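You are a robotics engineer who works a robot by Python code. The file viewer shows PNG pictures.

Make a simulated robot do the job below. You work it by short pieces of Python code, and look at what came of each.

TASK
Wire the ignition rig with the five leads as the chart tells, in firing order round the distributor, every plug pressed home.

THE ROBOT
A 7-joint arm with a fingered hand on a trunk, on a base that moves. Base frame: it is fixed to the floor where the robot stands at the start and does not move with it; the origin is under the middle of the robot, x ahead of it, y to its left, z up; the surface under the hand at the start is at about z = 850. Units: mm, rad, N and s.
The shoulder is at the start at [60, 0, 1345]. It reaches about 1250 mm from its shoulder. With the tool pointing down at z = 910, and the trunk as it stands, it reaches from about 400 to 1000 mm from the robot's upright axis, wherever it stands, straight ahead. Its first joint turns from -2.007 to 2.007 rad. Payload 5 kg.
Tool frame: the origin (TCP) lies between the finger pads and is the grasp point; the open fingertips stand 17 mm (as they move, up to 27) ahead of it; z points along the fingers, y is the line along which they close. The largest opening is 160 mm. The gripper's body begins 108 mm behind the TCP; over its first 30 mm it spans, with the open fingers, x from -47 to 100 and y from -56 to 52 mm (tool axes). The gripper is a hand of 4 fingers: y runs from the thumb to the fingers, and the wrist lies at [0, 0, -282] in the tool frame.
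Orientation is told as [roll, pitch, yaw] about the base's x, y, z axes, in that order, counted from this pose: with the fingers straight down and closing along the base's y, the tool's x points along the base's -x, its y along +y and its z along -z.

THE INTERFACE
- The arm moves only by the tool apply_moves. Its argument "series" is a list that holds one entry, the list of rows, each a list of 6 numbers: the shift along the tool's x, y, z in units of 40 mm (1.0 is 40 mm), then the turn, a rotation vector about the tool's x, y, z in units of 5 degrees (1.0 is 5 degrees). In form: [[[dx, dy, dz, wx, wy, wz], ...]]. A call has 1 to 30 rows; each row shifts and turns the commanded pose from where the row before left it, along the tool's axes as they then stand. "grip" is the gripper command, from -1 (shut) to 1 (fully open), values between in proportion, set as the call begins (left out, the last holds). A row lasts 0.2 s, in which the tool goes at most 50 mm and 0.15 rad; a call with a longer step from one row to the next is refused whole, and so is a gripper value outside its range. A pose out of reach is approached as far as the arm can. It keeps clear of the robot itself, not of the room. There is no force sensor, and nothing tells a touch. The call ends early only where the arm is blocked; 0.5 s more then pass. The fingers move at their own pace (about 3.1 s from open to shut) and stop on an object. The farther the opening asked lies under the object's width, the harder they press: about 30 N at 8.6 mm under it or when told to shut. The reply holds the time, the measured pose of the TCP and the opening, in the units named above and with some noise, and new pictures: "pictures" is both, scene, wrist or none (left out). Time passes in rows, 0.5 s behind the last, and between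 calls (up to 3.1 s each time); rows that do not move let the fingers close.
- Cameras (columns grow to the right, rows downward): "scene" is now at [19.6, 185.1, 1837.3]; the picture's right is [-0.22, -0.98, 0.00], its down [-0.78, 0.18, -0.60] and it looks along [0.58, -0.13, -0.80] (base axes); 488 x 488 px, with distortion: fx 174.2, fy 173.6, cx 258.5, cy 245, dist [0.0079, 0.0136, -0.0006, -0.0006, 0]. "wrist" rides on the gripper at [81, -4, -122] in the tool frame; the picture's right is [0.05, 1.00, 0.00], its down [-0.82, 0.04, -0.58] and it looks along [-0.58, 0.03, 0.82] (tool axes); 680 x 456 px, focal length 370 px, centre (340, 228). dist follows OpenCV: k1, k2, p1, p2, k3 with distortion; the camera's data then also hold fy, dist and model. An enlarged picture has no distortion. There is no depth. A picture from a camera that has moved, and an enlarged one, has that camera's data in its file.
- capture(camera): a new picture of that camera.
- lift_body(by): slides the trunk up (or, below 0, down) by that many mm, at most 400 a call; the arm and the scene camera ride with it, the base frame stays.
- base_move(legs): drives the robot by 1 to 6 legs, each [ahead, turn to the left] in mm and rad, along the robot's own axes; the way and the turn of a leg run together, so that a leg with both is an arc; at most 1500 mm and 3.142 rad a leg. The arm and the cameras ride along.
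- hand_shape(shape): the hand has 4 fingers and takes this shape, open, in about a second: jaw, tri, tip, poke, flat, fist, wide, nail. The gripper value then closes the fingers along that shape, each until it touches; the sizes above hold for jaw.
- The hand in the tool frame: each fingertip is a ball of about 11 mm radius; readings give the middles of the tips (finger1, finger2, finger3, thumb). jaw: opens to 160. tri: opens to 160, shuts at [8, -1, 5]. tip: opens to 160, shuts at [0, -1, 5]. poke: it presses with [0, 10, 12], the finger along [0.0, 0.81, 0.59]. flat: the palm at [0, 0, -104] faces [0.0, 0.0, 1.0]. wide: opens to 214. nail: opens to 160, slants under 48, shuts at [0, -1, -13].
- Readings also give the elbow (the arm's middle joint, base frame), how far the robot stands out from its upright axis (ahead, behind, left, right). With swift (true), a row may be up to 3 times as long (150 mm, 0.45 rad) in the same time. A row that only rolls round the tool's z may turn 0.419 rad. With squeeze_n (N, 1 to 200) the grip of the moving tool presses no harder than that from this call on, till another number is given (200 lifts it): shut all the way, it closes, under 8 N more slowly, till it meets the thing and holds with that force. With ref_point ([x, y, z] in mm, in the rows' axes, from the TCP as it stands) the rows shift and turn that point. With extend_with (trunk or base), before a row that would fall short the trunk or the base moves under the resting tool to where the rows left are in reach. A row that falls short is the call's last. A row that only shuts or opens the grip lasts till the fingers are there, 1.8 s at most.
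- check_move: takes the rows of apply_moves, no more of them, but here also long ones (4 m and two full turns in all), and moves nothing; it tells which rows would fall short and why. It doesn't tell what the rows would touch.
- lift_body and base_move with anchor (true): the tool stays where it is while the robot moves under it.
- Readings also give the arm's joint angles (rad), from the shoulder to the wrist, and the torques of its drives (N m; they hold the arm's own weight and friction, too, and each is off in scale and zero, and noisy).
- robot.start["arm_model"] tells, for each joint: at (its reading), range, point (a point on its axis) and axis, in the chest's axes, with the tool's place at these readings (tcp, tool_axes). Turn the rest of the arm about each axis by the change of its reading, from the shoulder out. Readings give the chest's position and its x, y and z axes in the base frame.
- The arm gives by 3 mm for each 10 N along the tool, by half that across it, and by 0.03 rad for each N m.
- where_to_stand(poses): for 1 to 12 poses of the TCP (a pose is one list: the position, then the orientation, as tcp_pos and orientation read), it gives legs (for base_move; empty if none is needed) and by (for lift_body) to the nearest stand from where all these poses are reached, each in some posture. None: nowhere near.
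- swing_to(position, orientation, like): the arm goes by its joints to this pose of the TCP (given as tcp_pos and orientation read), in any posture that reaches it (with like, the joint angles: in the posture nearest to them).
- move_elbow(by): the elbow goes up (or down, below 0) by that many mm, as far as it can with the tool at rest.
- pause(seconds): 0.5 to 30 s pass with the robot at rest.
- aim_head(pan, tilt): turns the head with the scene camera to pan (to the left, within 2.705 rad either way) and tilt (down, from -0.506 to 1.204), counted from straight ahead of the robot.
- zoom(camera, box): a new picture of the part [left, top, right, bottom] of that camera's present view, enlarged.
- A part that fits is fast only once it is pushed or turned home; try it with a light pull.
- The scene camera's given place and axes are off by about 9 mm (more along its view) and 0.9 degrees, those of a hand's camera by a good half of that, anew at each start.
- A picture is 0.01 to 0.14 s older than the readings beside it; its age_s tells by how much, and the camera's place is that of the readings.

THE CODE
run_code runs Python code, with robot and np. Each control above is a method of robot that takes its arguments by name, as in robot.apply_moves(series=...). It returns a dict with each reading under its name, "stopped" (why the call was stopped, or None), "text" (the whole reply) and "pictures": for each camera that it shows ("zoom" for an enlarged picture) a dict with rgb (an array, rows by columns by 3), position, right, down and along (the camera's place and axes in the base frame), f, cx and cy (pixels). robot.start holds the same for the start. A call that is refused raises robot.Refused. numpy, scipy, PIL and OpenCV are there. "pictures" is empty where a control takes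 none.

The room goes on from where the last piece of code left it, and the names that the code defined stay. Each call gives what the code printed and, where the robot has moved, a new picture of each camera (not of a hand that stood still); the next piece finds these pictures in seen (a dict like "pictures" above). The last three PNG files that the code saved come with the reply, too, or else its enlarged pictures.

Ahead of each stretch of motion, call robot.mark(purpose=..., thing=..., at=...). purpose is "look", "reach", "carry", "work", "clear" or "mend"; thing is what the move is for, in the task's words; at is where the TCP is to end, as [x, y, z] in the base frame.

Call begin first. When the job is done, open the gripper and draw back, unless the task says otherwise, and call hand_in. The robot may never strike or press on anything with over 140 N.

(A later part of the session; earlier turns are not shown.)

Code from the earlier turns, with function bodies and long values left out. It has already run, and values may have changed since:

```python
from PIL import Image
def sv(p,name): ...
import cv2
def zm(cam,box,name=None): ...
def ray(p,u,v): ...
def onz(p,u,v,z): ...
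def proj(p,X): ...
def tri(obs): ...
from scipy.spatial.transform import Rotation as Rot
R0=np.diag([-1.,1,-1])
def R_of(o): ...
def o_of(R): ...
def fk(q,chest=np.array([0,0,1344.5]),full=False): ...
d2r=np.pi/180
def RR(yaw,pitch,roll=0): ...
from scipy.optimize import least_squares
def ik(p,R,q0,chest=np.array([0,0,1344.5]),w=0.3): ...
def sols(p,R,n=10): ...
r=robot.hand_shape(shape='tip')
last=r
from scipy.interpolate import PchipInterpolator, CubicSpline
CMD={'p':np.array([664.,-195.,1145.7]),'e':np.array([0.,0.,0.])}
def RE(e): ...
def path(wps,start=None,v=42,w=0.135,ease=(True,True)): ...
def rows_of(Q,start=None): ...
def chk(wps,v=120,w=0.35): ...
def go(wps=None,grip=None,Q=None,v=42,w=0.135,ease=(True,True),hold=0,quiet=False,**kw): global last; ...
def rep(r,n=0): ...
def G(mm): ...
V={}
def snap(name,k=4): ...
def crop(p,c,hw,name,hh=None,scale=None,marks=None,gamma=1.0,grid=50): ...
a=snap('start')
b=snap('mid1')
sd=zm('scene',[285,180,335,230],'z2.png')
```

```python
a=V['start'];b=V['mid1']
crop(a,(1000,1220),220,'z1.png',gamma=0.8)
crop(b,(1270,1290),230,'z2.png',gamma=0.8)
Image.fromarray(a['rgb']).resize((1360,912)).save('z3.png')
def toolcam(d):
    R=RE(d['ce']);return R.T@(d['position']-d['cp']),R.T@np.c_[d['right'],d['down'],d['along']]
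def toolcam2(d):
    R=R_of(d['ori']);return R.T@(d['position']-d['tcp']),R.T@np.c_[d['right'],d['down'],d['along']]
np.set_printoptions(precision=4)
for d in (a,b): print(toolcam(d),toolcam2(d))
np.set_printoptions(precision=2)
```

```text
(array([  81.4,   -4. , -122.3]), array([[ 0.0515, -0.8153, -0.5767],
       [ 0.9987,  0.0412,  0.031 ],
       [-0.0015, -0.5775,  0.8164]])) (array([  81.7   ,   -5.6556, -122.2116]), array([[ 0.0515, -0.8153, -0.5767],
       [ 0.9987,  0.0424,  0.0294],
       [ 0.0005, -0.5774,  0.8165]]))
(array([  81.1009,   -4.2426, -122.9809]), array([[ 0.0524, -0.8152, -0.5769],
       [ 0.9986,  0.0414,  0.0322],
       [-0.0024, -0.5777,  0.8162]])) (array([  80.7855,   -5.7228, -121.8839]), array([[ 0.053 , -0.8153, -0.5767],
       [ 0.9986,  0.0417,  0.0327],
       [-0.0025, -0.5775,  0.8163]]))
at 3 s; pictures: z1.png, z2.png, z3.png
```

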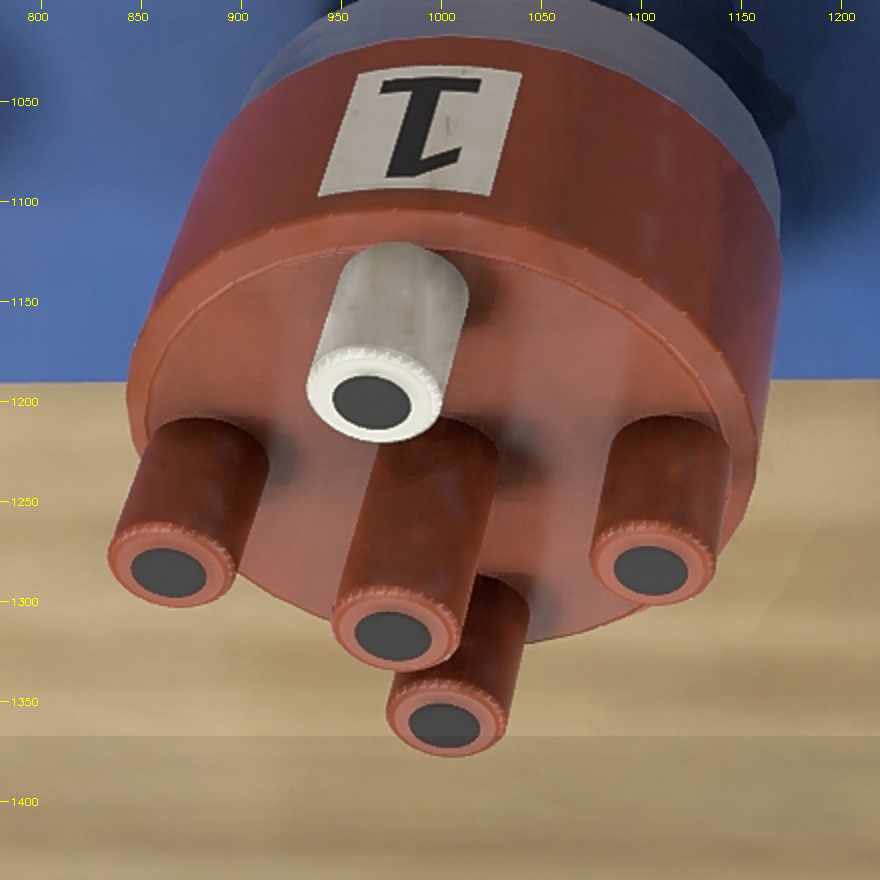

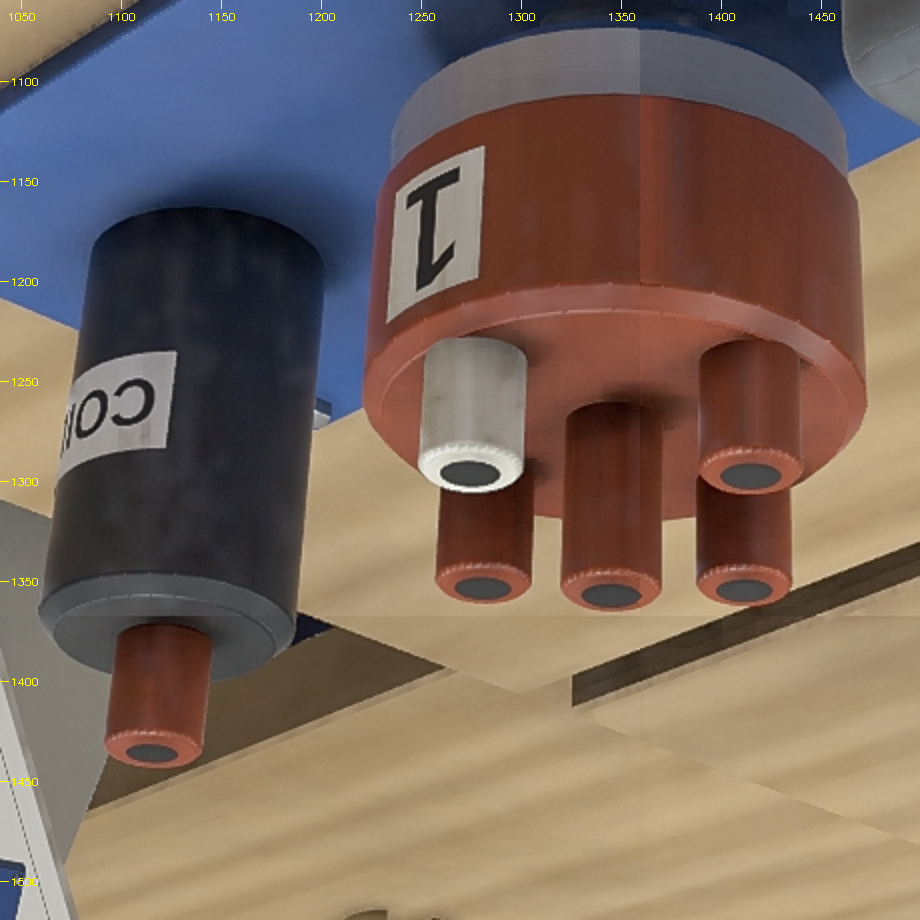

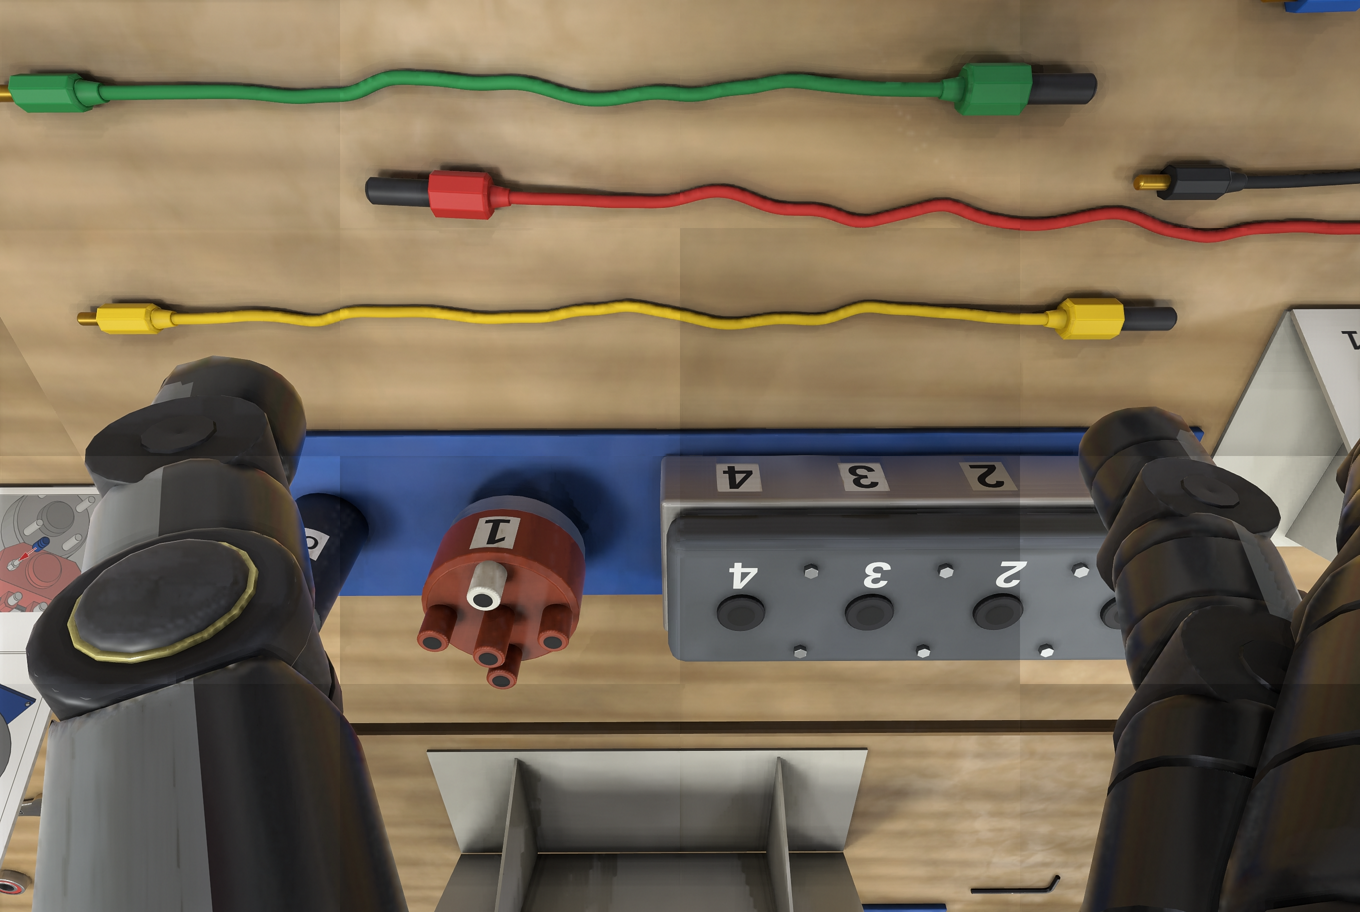

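```python
from scipy import ndimage as ndi
def blob(p,u,v,r=45,tol=22,ret=False):
    x0,y0=max(0,int(u-r)),max(0,int(v-r))
    im=cv2.GaussianBlur(p['rgb'][y0:y0+2*r,x0:x0+2*r].astype(np.float32),(0,0),1.0)
    c=np.median(im[int(v)-y0-2:int(v)-y0+3,int(u)-x0-2:int(u)-x0+3].reshape(-1,3),0)
    m=np.linalg.norm(im-c,axis=2)<tol
    lab,n=ndi.label(m);m=ndi.binary_fill_holes(lab==lab[int(v)-y0,int(u)-x0])
    cs,_=cv2.findContours(m.astype(np.uint8),cv2.RETR_EXTERNAL,cv2.CHAIN_APPROX_NONE)
    (cx,cy),(w,h),an=cv2.fitEllipse(max(cs,key=len))
    if ret: return (cx+x0+0.5,cy+y0+0.5),(w+1,h+1)
    return (cx+x0+0.5,cy+y0+0.5)
OBS={}
def ob(view,name,uv): OBS[(view,name)]=np.array(uv,float)
for n,(u,v) in {'near':(965,1200),'right':(864,1285),'centre':(976,1317),'left':(1105,1284),'far':(1001,1362)}.items():
    c,s=blob(a,u,v,tol=35,ret=True);ob('start',n,c);print(n,np.round(c,1),np.round(s,1))
for n,(u,v) in {'near':(1275,1296),'right':(1281,1353),'centre':(1345,1357),'left':(1415,1297),'far':(1411,1354),'coil':(1116,1436)}.items():
    c,s=blob(b,u,v,tol=35,ret=True);ob('mid1',n,c);print(n,np.round(c,1),np.round(s,1))
for vw,L in {'start':{'w4':(1482,1222),'w3':(1738,1221),'w2':(1996,1220)},'mid1':{'w4':(1664,1128),'w2':(2146,910),'w1':(2480,760)}}.items():
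    for n,(u,v) in L.items():
        c,s=blob(V[vw],u,v,r=100,tol=32,ret=True);print(vw,n,np.round(c,1),np.round(s,1));ob(vw,n,c)
for n in ['near','right','centre','left','far','w4','w2']:
    print(n,*tri([(V[k],*OBS[(k,n)]) for k in ('start','mid1')]))
print('coil',tri([(b,*OBS[('mid1','coil')]),(sd,263,226)]))
print('far',tri([(b,*OBS[('mid1','far')]),(sd,77,238)]))
crop(a,(1740,1200),420,'z1.png',hh=200,scale=1.6,gamma=0.7,marks=[OBS[('start',n)] for n in ('w4','w3','w2')])
crop(b,(2280,830),330,'z2.png',hh=200,scale=2,gamma=0.7,marks=[OBS[('mid1',n)] for n in ('w1','w2')])
```

```text
near [ 966.  1201.3] [24.6 37.6]
right [ 864.5 1286.2] [23.4 37.5]
centre [ 976.7 1317.9] [23.8 37.6]
left [1105.6 1285.1] [23.9 36.5]
far [1002.3 1362.9] [21.9 35.1]
near [1275.3 1296.8] [10.9 27.9]
right [1281.4 1354.1] [11.3 26.9]
centre [1345.5 1357.7] [11.9 28.7]
left [1415.5 1298. ] [12.5 30. ]
far [1412.3 1355.1] [11.4 26.6]
coil [1116.1 1436.6] [ 9.  24.2]
start w4 [1482.4 1224.3] [ 75.1 100.9]
start w3 [1739.  1223.3] [ 74.1 102.6]
start w2 [1995.5 1222.2] [ 72.7 105.1]
mid1 w4 [1665.4 1127.1] [56.5 96.2]
mid1 w2 [2149.8  909.4] [ 75.4 130.7]
mid1 w1 [2482.   759.8] [ 86.7 161.8]
near [ 896.65 -293.72  973.66] [np.float64(0.46101513813115774), np.float64(0.4610151381312005)]
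right [ 934.22 -327.42  973.6 ] [np.float64(0.4585219311744769), np.float64(0.45852193117422924)]
centre [ 932.16 -291.68  985.56] [np.float64(0.4521629484176171), np.float64(0.4521629484179226)]
left [ 930.11 -256.01  973.71] [np.float64(0.49082210161374884), np.float64(0.4908221016140148)]
far [ 967.92 -289.75  973.54] [np.float64(0.4340571978699536), np.float64(0.4340571978698924)]
w4 [ 923.51 -142.92  950.78] [np.float64(0.6614223690328507), np.float64(0.6614223690329046)]
w2 [915.05  15.45 950.49] [np.float64(0.7228153653014133), np.float64(0.7228153653012819)]
coil (array([ 939.4 , -432.55,  977.54]), [np.float64(2.740193500696643), np.float64(2.7401935006968356)])
far (array([ 963.22, -289.6 ,  973.36]), [np.float64(3.7302231482718384), np.float64(3.730223148271913)])
at 3 s; pictures: z1.png, z2.png
```

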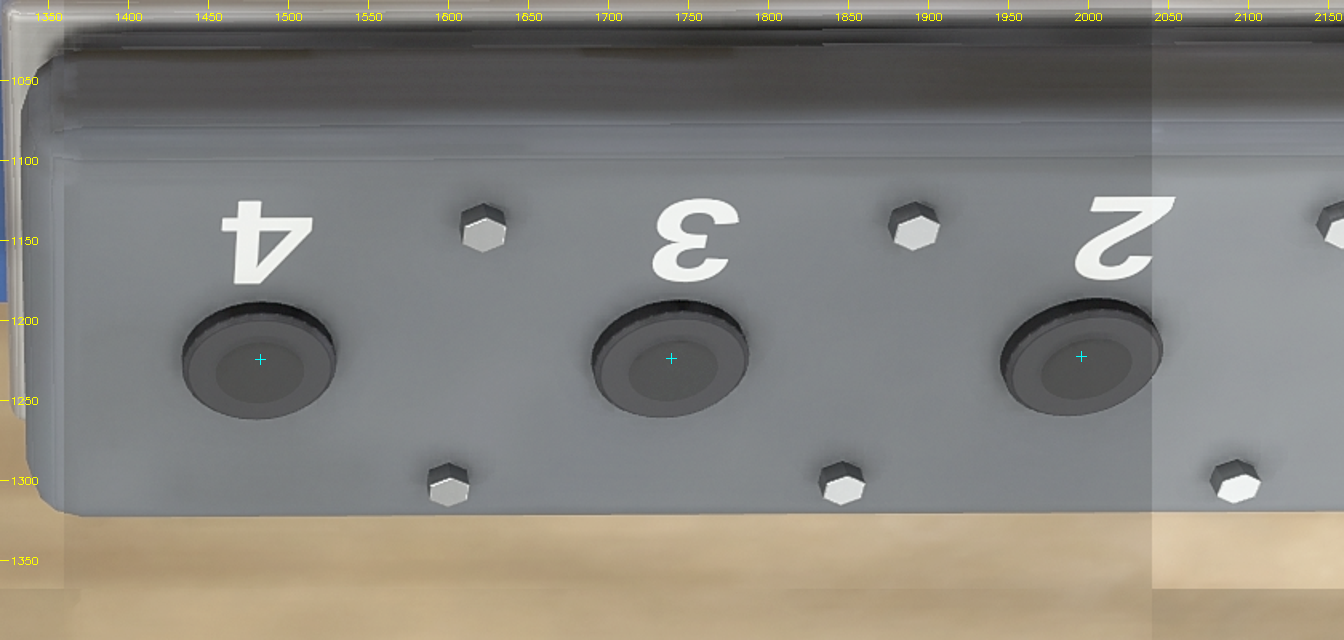

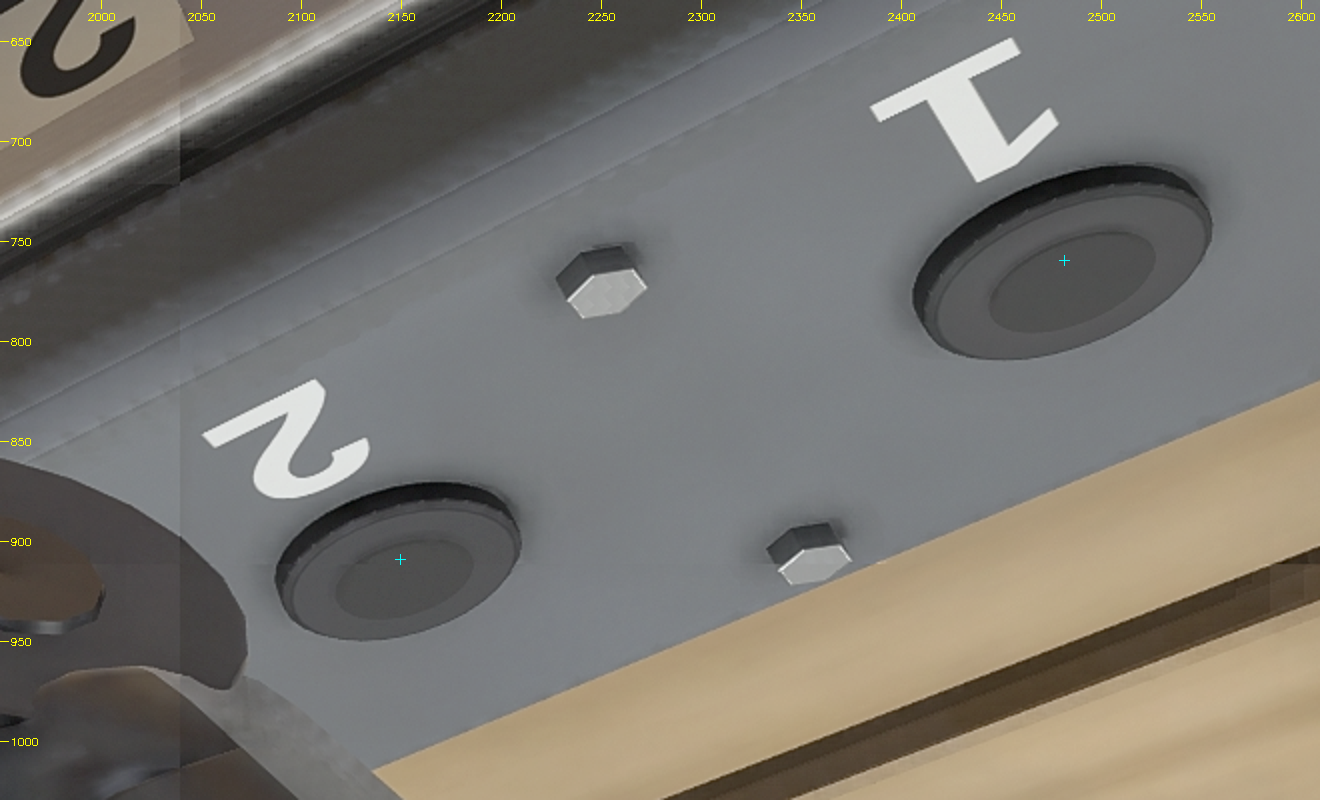

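```python
for k,n,uv in [('start','w4',(1482.3,1232)),('start','w3',(1740.3,1230.3)),('start','w2',(1999.3,1229.5)),('mid1','w2',(2152,919.3)),('mid1','w1',(2485.6,770.5)),('start','b43n',(1622.5,1146.5)),('start','b32n',(1892,1145)),('start','b43f',(1601,1307)),('start','b32f',(1847,1306)),('start','b21f',(2094.5,1305)),('mid1','b21f',(2357,912.5)),('mid1','b21n',(2253.5,777)),('start','b21n',(2162,1143))]: ob(k,n,uv)
OBS.pop(('mid1','w4'))
def tool_pt(d,u,v,x):
    o,dd=ray(d,u,v);R=RE(d['ce']);o=R.T@(o-d['cp']);dd=R.T@dd
    return o+dd*(x-o[0])/dd[0]
for n,(u,v,x) in {'f tip':(838,438,0),'f dip':(975,458,13),'f pip':(1165,630,15),'f prox':(1115,900,0),'t tip':(510,430,0),'t dip':(428,440,15),'t pip':(180,590,18),'t prox':(230,900,0)}.items():
    print(n,tool_pt(b,2*u,2*v,x))
go([((593,135,945),(-90,-30,0))],grip=G(34))
c=snap('blue_h');Image.fromarray(c['rgb']).resize((1360,912)).save('z1.png')
```

```text
f tip [ 0.   32.05  0.29]
f dip [ 13.    48.23 -23.71]
f pip [ 15.    58.42 -61.84]
f prox [  0.    46.2  -86.26]
t tip [  0.   -32.96  -1.83]
t dip [ 15.   -39.57 -27.97]
t pip [ 18.   -56.93 -63.74]
t prox [  0.   -44.87 -88.15]
rows 9 t 5.8 tcp [594.2, 135.5, 945.5] err [1.2 0.5 0.5] rot [-0.14  0.1   0.05] w 33.8 
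 q [-0.71, 0.941, -0.284, 1.923, -0.401, 0.604, 0.874] tq [-0.09, -44.69, -2.52, -7.03, -0.37, 0.74, -0.16] 
 tips [-0.5, 26.6, 6.6] [0.3, -28.7, 4.1] chest [-0.4, -0.5, 1344.6]
at 6 s; pictures: scene, wrist, z1.png
```

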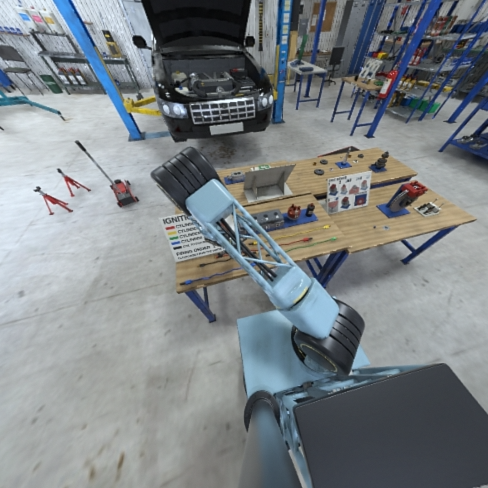

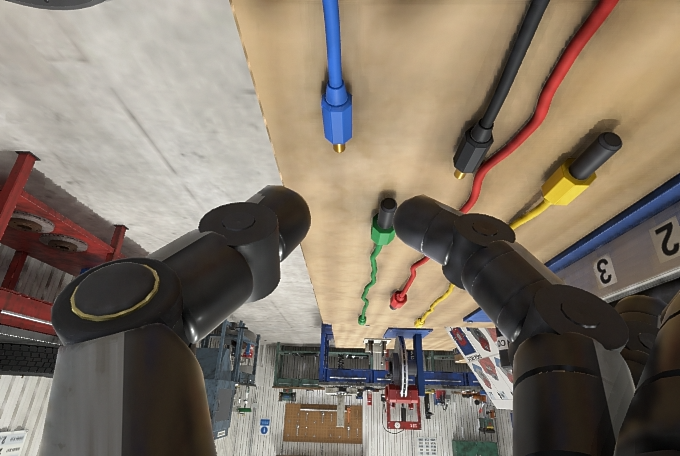

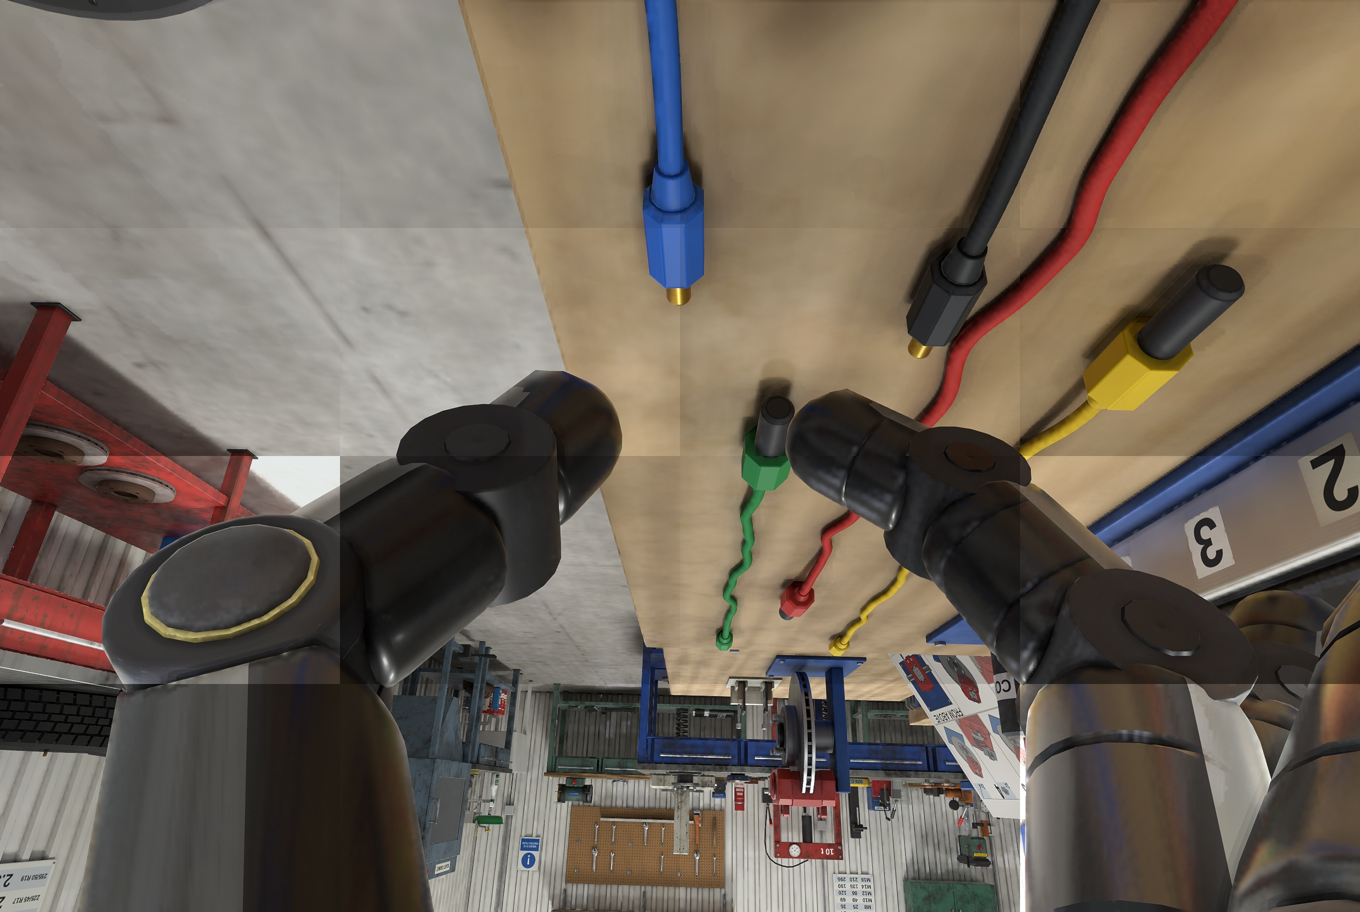

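```python
crop(c,(1350,470),170,'z1.png',scale=3,gamma=0.8,grid=25)
crop(c,(2150,670),370,'z2.png',hh=190,scale=2,gamma=0.6,grid=25)
A1=crop(a,(2370,370),130,None,hh=60,scale=4,gamma=0.6,grid=25)
A2=crop(a,(2230,636),130,None,hh=60,scale=4,gamma=0.8,grid=25)
Image.fromarray(np.vstack([A1,A2])).save('z3.png')
```

```text
at 6 s; pictures: z1.png, z2.png, z3.png
```

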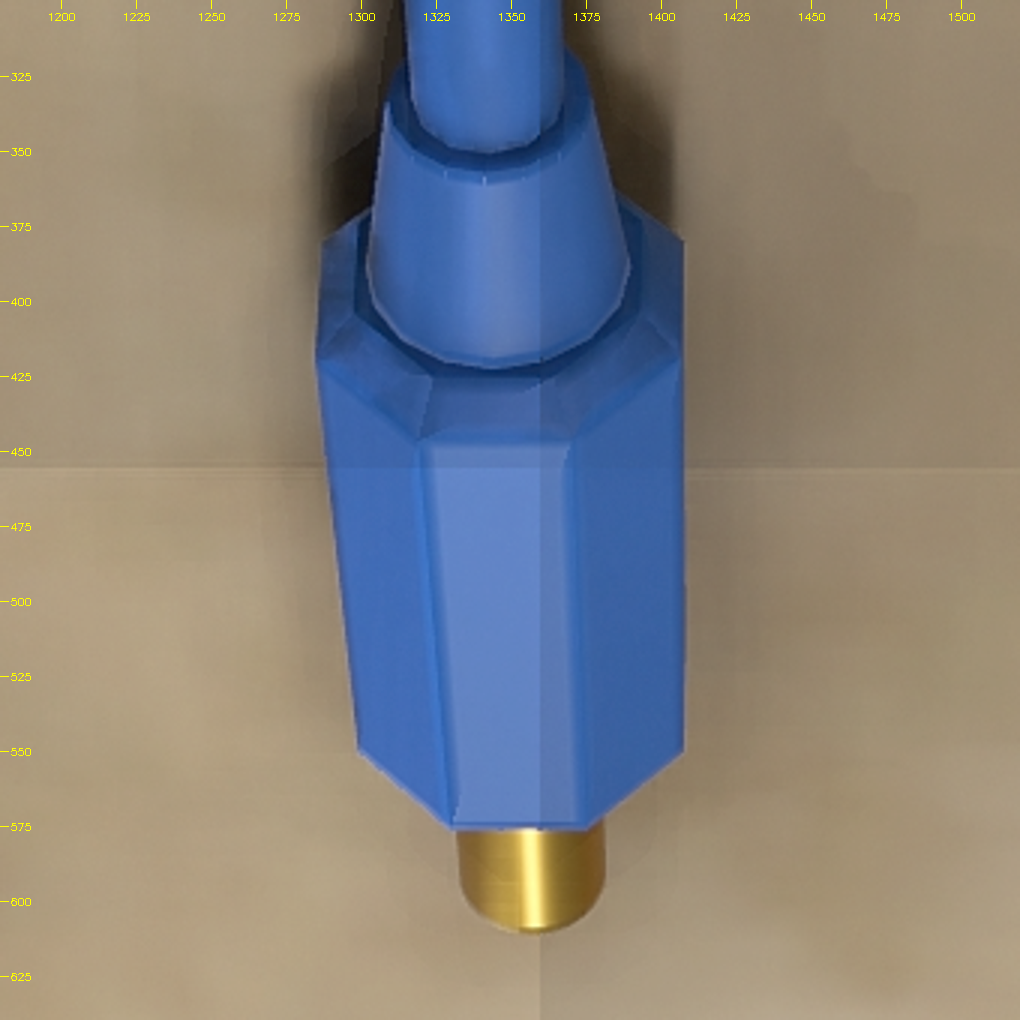

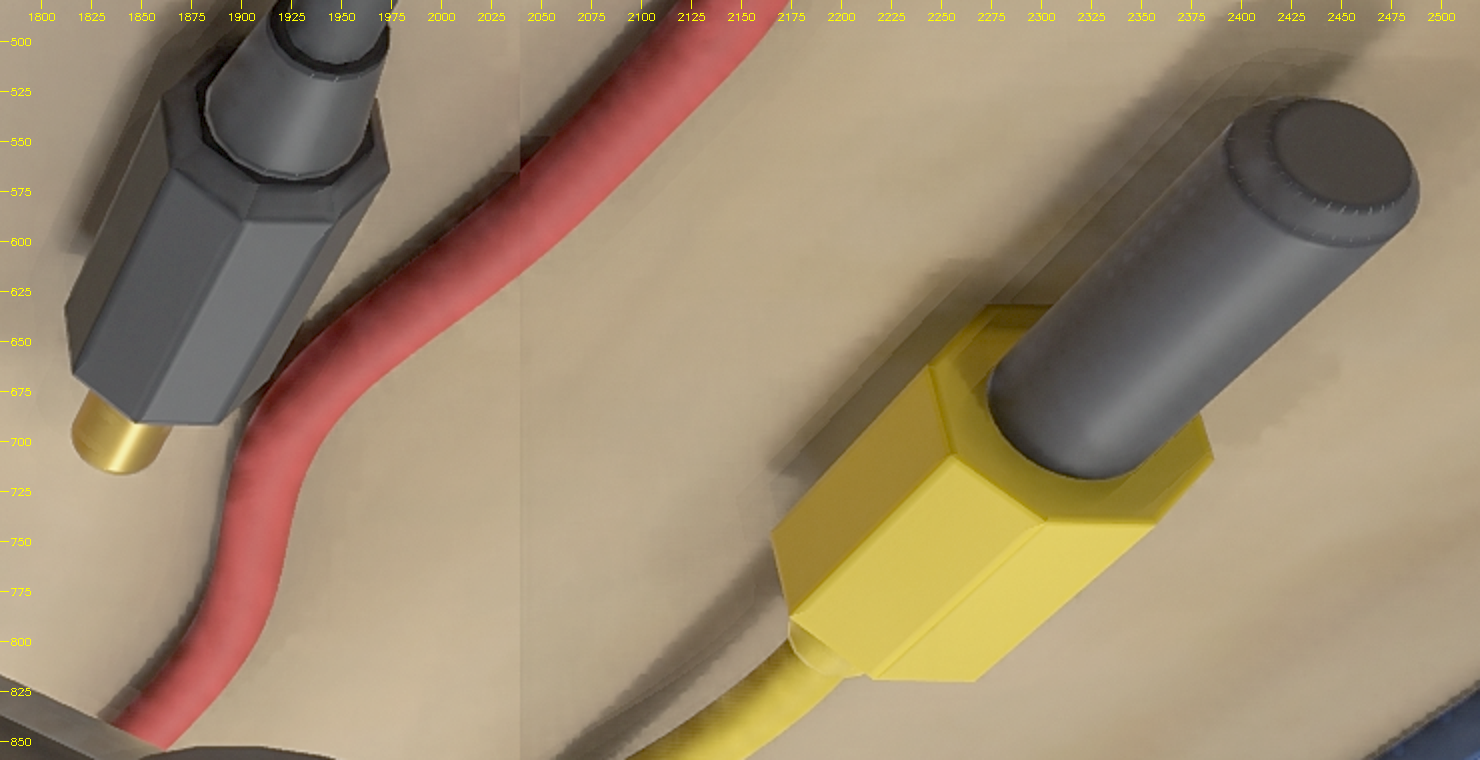

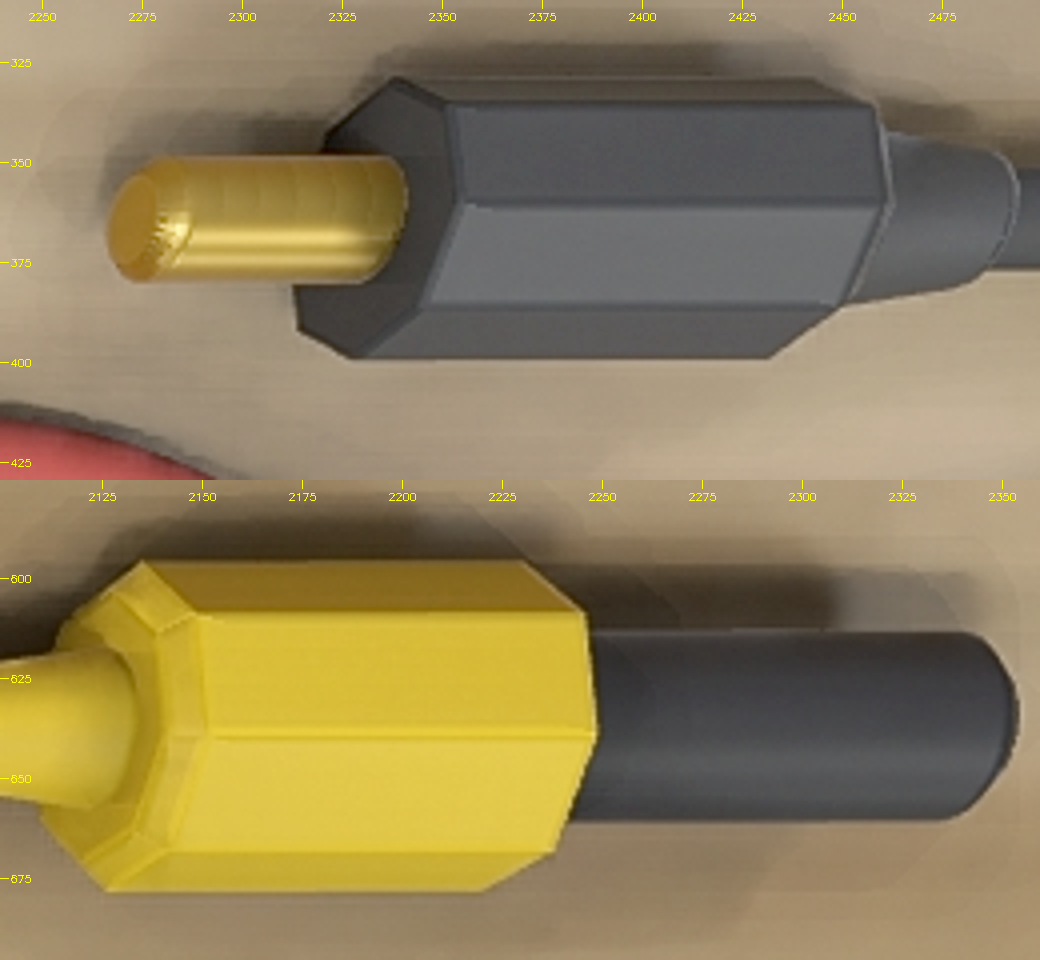

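```python
PO={}  # (view,plug)->{(ring,phi):uv}
def po(view,plug,x0,y0,s,F={},B={},T=None,yoff=0):
    d=PO.setdefault((view,plug),{})
    for ring,D in (('F',F),('B',B)):
        for ph,(u,v) in D.items(): d[(ring,ph)]=np.array([x0+u/s,y0+(v-yoff)/s])
    if T is not None: d[('T',0)]=np.array([x0+T[0]/s,y0+(T[1]-yoff)/s])
po('start','blkR',2240,310,4,F={-112.5:(397,77),-67.5:(447,101),-22.5:(463,204),22.5:(421,305),67.5:(355,358),112.5:(298,330)},B={-112.5:(812,78),-67.5:(870,103),-22.5:(881,206),22.5:(835,306),67.5:(767,358)},T=(133,226))
po('start','yelB',2100,576,4,B={-112.5:(142,561),-67.5:(198,613),-22.5:(209,738),22.5:(168,851),67.5:(105,891)},F={-112.5:(523,560),-67.5:(585,611),-22.5:(597,736),22.5:(554,852),67.5:(484,891)},yoff=480)
po('blue_h','blkR',1780,480,2,B={-112.5:(163,97),-67.5:(168,168),-22.5:(243,219),22.5:(334,222),67.5:(389,170),112.5:(377,100)},F={-112.5:(65,308),-67.5:(73,372),-22.5:(136,422),22.5:(219,424)})
po('blue_h','yelB',1780,480,2,F={-157.5:(986,305),-112.5:(930,367),-67.5:(951,454),-22.5:(1047,521),22.5:(1156,523),67.5:(1214,458)},B={-112.5:(771,533),-67.5:(790,616),-22.5:(874,678),22.5:(975,681)},T=(1342,155))
po('blue_h','bluP',1180,300,3,B={-112.5:(322,241),-67.5:(316,358),-22.5:(421,439),22.5:(575,441),67.5:(683,358),112.5:(684,241)},F={-67.5:(358,752),-22.5:(452,829),22.5:(587,829),67.5:(684,751)})
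A1=crop(b,(1990,190),190,None,hh=150,scale=3,gamma=0.8,grid=25)
A2=crop(b,(1290,120),190,None,hh=120,scale=3,gamma=0.8,grid=25)
Image.fromarray(A1).save('z1.png');Image.fromarray(A2).save('z2.png')
A1=crop(a,(2030,178),180,None,hh=70,scale=3,gamma=0.7,grid=25)
A2=crop(c,(1535,880),180,None,hh=120,scale=3,gamma=0.7,grid=25)
Image.fromarray(np.vstack([A1,A2])).save('z3.png')
```

```text
at 6 s; pictures: z1.png, z2.png, z3.png
```

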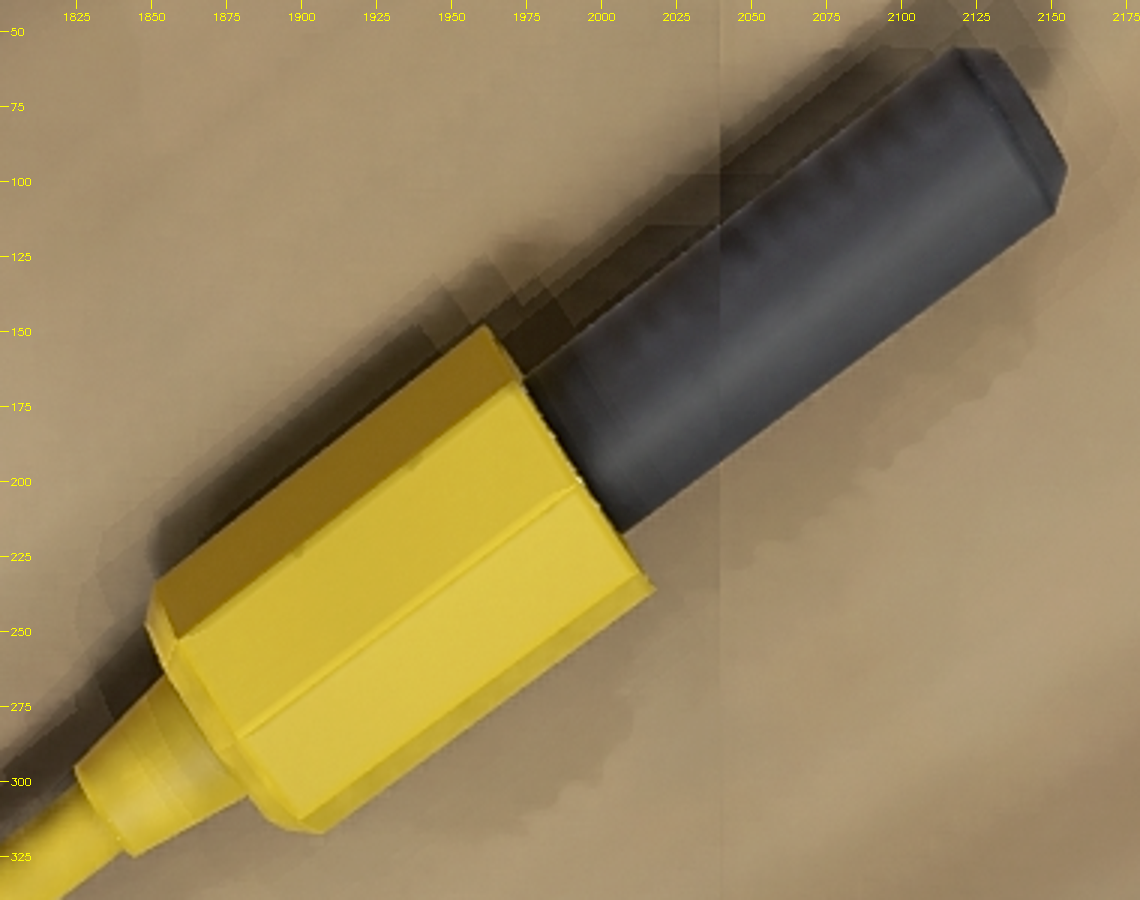

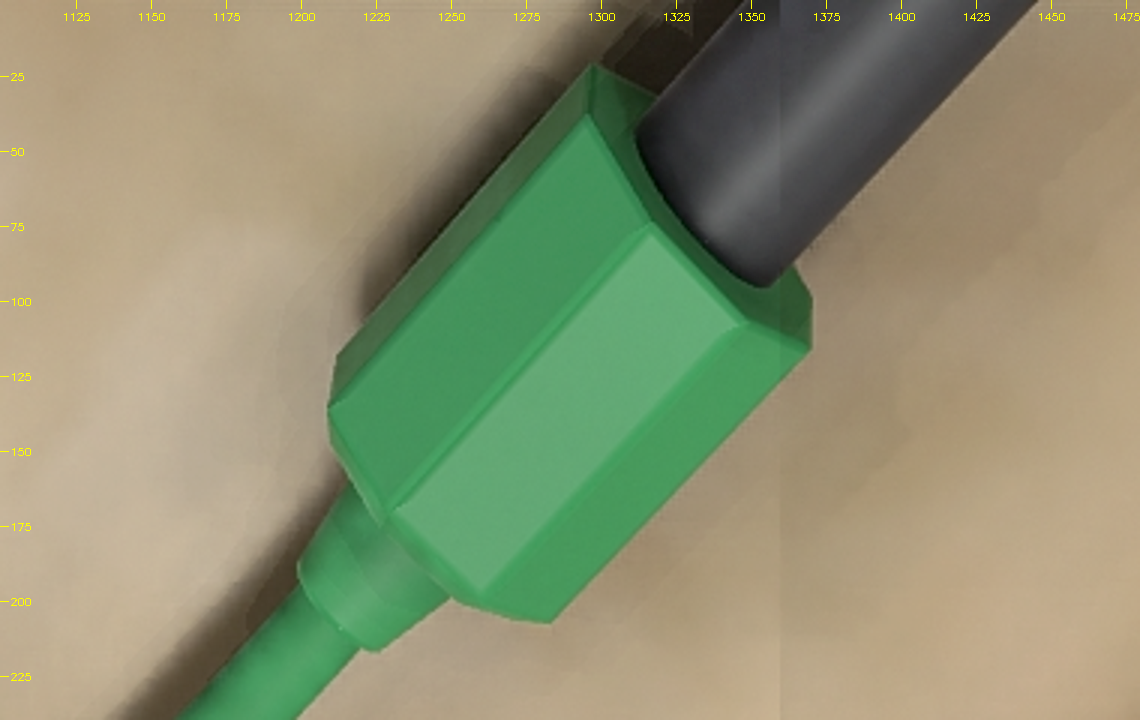

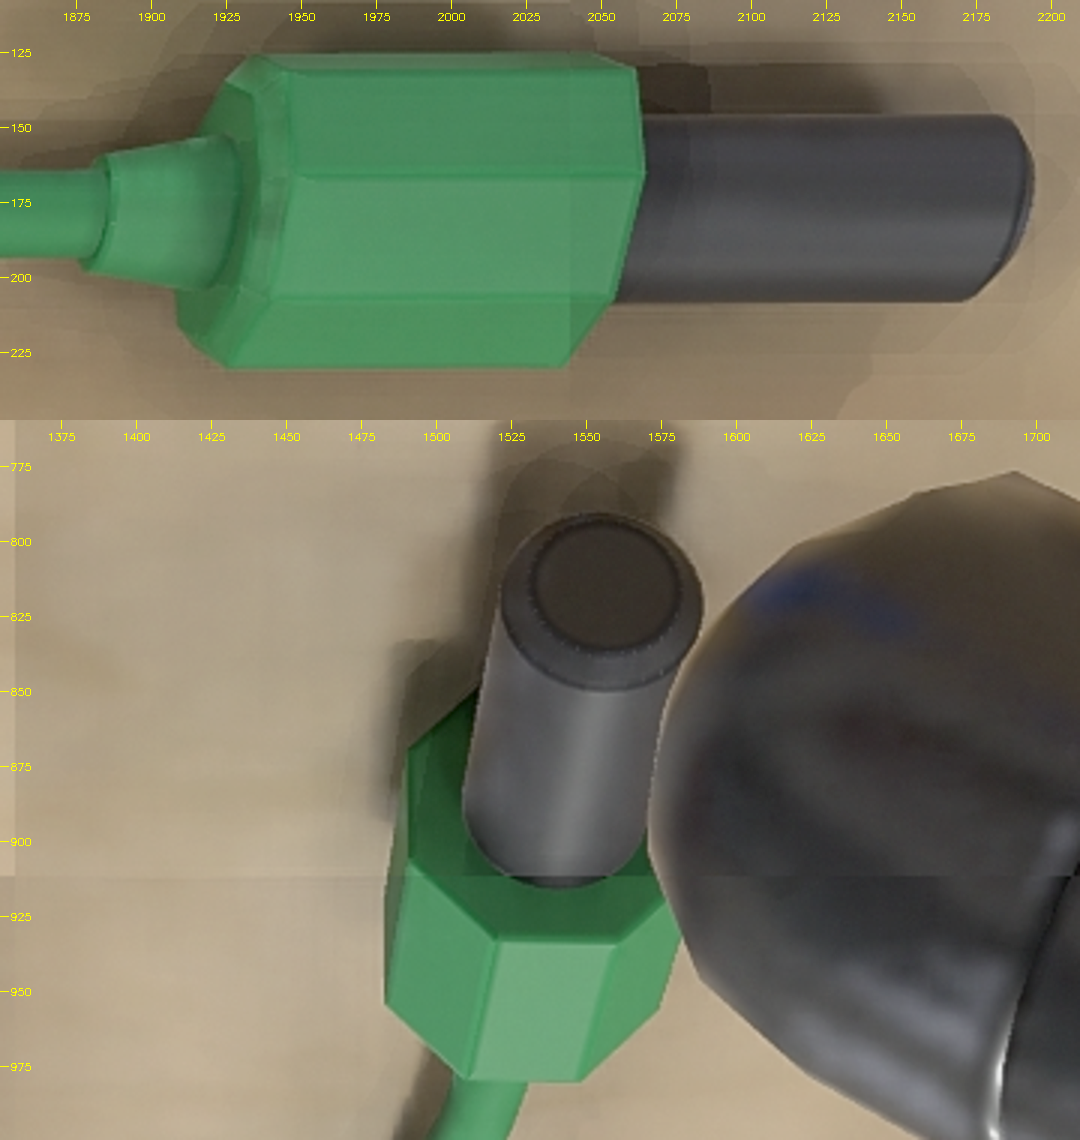

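```python
po('mid1','yelB',1800,40,3,F={-112.5:(485,324),-67.5:(521,381),-22.5:(579,481),22.5:(637,572),67.5:(656,590)},B={-112.5:(156,582),-67.5:(179,641),-22.5:(239,738),22.5:(302,819),67.5:(322,833)},T=(1033,110))
po('mid1','grnB',1100,0,3,F={-112.5:(594,63),-67.5:(588,117),-22.5:(652,225),22.5:(744,325),67.5:(812,349),112.5:(812,298)},B={-112.5:(337,356),-67.5:(328,408),-22.5:(388,512),22.5:(481,600),67.5:(551,623)})
po('start','grnB',1850,108,3,B={-112.5:(256,53),-67.5:(295,71),-22.5:(297,177),22.5:(270,299),67.5:(228,368)},F={-112.5:(593,52),-67.5:(637,68),-22.5:(645,174),22.5:(615,297),67.5:(565,368)})
po('blue_h','grnB',1355,760,3,F={-112.5:(409,748),-67.5:(409,860),-22.5:(497,939),22.5:(619,941)},B={-67.5:(384,1002),-22.5:(466,1080),22.5:(580,1082),67.5:(660,1006)},T=(606,584),yoff=420)
CAL={'m':np.zeros(6)}
def camof(d,m=None,dv=None):
    m=CAL['m'] if m is None else m
    C=np.c_[d['right'],d['down'],d['along']];U,_,Vt=np.linalg.svd(C);C=U@Vt
    o=d['position']+C@m[:3];C=C@Rot.from_rotvec(m[3:]*d2r).as_matrix()
    if dv is not None: o=o+dv[:3];C=Rot.from_rotvec(dv[3:]*d2r).as_matrix()@C
    return o,C
def pj(d,X,m=None,dv=None):
    o,C=camof(d,m,dv);q=(np.atleast_2d(X)-o)@C
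    return np.squeeze(np.c_[d['cx']+d['f']*q[:,0]/q[:,2],d['cy']+d['f']*q[:,1]/q[:,2]])
def cray(d,u,v):
    o,C=camof(d);x=C@[(u-d['cx'])/d['f'],(v-d['cy'])/d['f'],1];return o,x/np.linalg.norm(x)
def conz(d,u,v,z):
    o,x=cray(d,u,v);return o+x*(z-o[2])/x[2]
def plugpts(keys,c,a,u,n,dim):
    # c: centre of the seating face; dim: across flats, prism length, shank length
    Rc=dim[0]/2/np.cos(22.5*d2r);out=[]
    for ring,ph in keys:
        if ring=='T': out.append(c+a*dim[2])
        else: out.append(c-a*(dim[1] if ring=='B' else 0)+Rc*(np.cos(ph*d2r)*u+np.sin(ph*d2r)*n))
    return np.array(out)
LY={'blkR':('P',[678,68,-93.]),'yelB':('B',[757,75,93.]),'grnB':('B',[637,-20,93.]),'bluP':('P',[593,80,-93.])}
PTS={'near':[896.6,-293.7,973.6],'right':[934.2,-327.4,973.6],'centre':[932.2,-291.7,985.6],'left':[930.1,-256,973.6],'far':[967.9,-289.7,973.6],'w2':[915,15,952],'b21f':[945,57,952],'b21n':[882,53,952]}
SIG={}
def BA(verbose=True):
    global DIM,ZT
    views=sorted({k[0] for k in OBS}|{k[0] for k in PO if k[1] in LY})
    pn=[n for n in PTS if sum(k[1]==n for k in OBS)>=2];ln=list(LY)
    x0=np.r_[CAL['m'],850,16,30,16,22,30,34,np.zeros(6*len(views)),np.ravel([PTS[n] for n in pn]),np.ravel([LY[n][1] for n in ln])]
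    def un(x):
        i=13;dv={v:x[i+6*j:i+6*j+6] for j,v in enumerate(views)};i+=6*len(views)
        P={n:x[i+3*j:i+3*j+3] for j,n in enumerate(pn)};i+=3*len(pn)
        L={n:x[i+3*j:i+3*j+3] for j,n in enumerate(ln)}
        return x[:6],x[6],{'P':x[7:10],'B':x[10:13]},dv,P,L
    def f(x,det=False):
        m,zt,dim,dv,P,L=un(x);r=[m[:3]/3,m[3:]/0.4];D={}
        for v in views: r+= [dv[v][:3]/0.25,dv[v][3:]/0.04]
        for (v,n),uv in OBS.items():
            if n in P: e=(pj(V[v],P[n],m,dv[v])-uv);D[(v,n)]=e;r.append(e/SIG.get((v,n),0.6))
        for (v,n),o in PO.items():
            if n in L:
                dm=dim[LY[n][0]];xx,yy,an=L[n];a_=np.array([np.cos(an*d2r),np.sin(an*d2r),0]);n_=np.cross(a_,[0,0,1]);n_*=np.sign(n_[0])
                e=pj(V[v],plugpts(o.keys(),np.array([xx,yy,zt+dm[0]/2]),a_,np.array([0,0,1.]),n_,dm),m,dv[v])-np.array(list(o.values()));D[(v,n)]=e;r.append(e.ravel()/1.0)
        return D if det else np.concatenate(r)
    s=least_squares(f,x0,loss='soft_l1',f_scale=2,x_scale='jac')
    m,zt,dim,dv,P,L=un(s.x);cov=np.linalg.pinv(s.jac.T@s.jac);sd=np.sqrt(np.diag(cov))
    CAL['m']=m.copy();DIM=dim;ZT=zt
    for n in P:PTS[n]=P[n].copy()
    for n in L:LY[n]=(LY[n][0],L[n].copy())
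    if verbose:
        print('mount',m,'sd',sd[:6]);print('zt',round(zt,2),round(sd[6],2),dim)
        for v in dv:print(' dv',v,dv[v])
        for n in P:print(n,P[n])
        for n in L:print(n,L[n])
        print({k:round(float(np.sqrt((e**2).mean())),1) for k,e in f(s.x,True).items()})
BA()
```

```text
mount [-5.61 -5.7  -1.78 -0.22  0.1  -0.11] sd [1.52 2.39 1.84 0.06 0.15 0.11]
zt 848.81 3.11 {'P': array([16.6 , 27.97, 16.11]), 'B': array([22.2 , 28.05, 35.21])}
 dv blue_h [-0.07  0.1   0.2  -0.01 -0.01 -0.01]
 dv mid1 [ 0.2  -0.03 -0.33  0.   -0.   -0.02]
 dv start [-0.12 -0.07  0.09 -0.    0.01  0.04]
near [ 896.54 -299.9   968.71]
right [ 934.57 -333.84  968.94]
centre [ 932.53 -297.71  980.89]
left [ 930.53 -261.59  968.72]
far [ 968.81 -295.63  968.84]
w2 [914.33  13.74 948.09]
b21f [948.1   55.86 947.68]
b21n [876.32  51.7  947.03]
blkR [674.01  63.1  -86.73]
yelB [752.28  63.6   93.14]
grnB [633.11 -30.74  93.22]
bluP [585.61  87.37 -85.46]
{('start', 'near'): 0.0, ('start', 'right'): 0.0, ('start', 'centre'): 0.0, ('start', 'left'): 0.0, ('start', 'far'): 0.0, ('mid1', 'near'): 0.0, ('mid1', 'right'): 0.1, ('mid1', 'centre'): 0.0, ('mid1', 'left'): 0.0, ('mid1', 'far'): 0.0, ('start', 'w2'): 0.1, ('mid1', 'w2'): 0.1, ('start', 'b21f'): 0.2, ('mid1', 'b21f'): 0.2, ('mid1', 'b21n'): 0.4, ('start', 'b21n'): 0.6, ('start', 'blkR'): 0.8, ('start', 'yelB'): 0.5, ('blue_h', 'blkR'): 0.6, ('blue_h', 'yelB'): 0.6, ('blue_h', 'bluP'): 0.6, ('mid1', 'yelB'): 0.5, ('mid1', 'grnB'): 0.4, ('start', 'grnB'): 0.6, ('blue_h', 'grnB'): 0.4}
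at 6 s; pictures: none, as the robot has not moved
```

```python
MNT=np.array([81.2,-4.1,-122.4]);MR=toolcam(V['start'])[1]
def toolof(d):
    C=np.c_[d['right'],d['down'],d['along']];U,_,Vt=np.linalg.svd(C@MR.T);R=U@Vt
    return d['position']-R@MNT,R
def sph(d,X,r=11):
    o,C=camof(d);w=X-o;D=np.linalg.norm(w);w/=D;e1=np.cross(w,[0.3,0.2,1]);e1/=np.linalg.norm(e1);e2=np.cross(w,e1)
    t=np.linspace(0,2*np.pi,50);return pj(d,X-w*r*r/D+r*np.sqrt(1-r*r/D/D)*(np.outer(np.cos(t),e1)+np.outer(np.sin(t),e2)))
def tipmarks(d):
    p,R=toolof(d);return [sph(d,p+R@d['tips'][i]) for i in (1,3)]
for k in V: print(k,toolof(V[k])[0]-V[k]['cp'],Rot.from_matrix(toolof(V[k])[1]@RE(V[k]['ce']).T).as_rotvec()/d2r)
crop(c,(1400,900),450,'z1.png',hh=220,scale=1.6,gamma=0.5,marks=tipmarks(c))
crop(a,(430,850),250,'z2.png',hh=200,scale=1.6,gamma=0.5,marks=tipmarks(a))
crop(a,(2300,930),250,'z3.png',hh=200,scale=1.6,gamma=0.5,marks=tipmarks(a))
```

```text
start [-0.2  0.1 -0.1] [-0. -0. -0.]
mid1 [0.   0.05 0.61] [ 0.02 -0.03  0.06]
blue_h [-1.21  1.15 -0.65] [-0.03  0.17 -0.01]
at 6 s; pictures: z1.png, z2.png, z3.png
```

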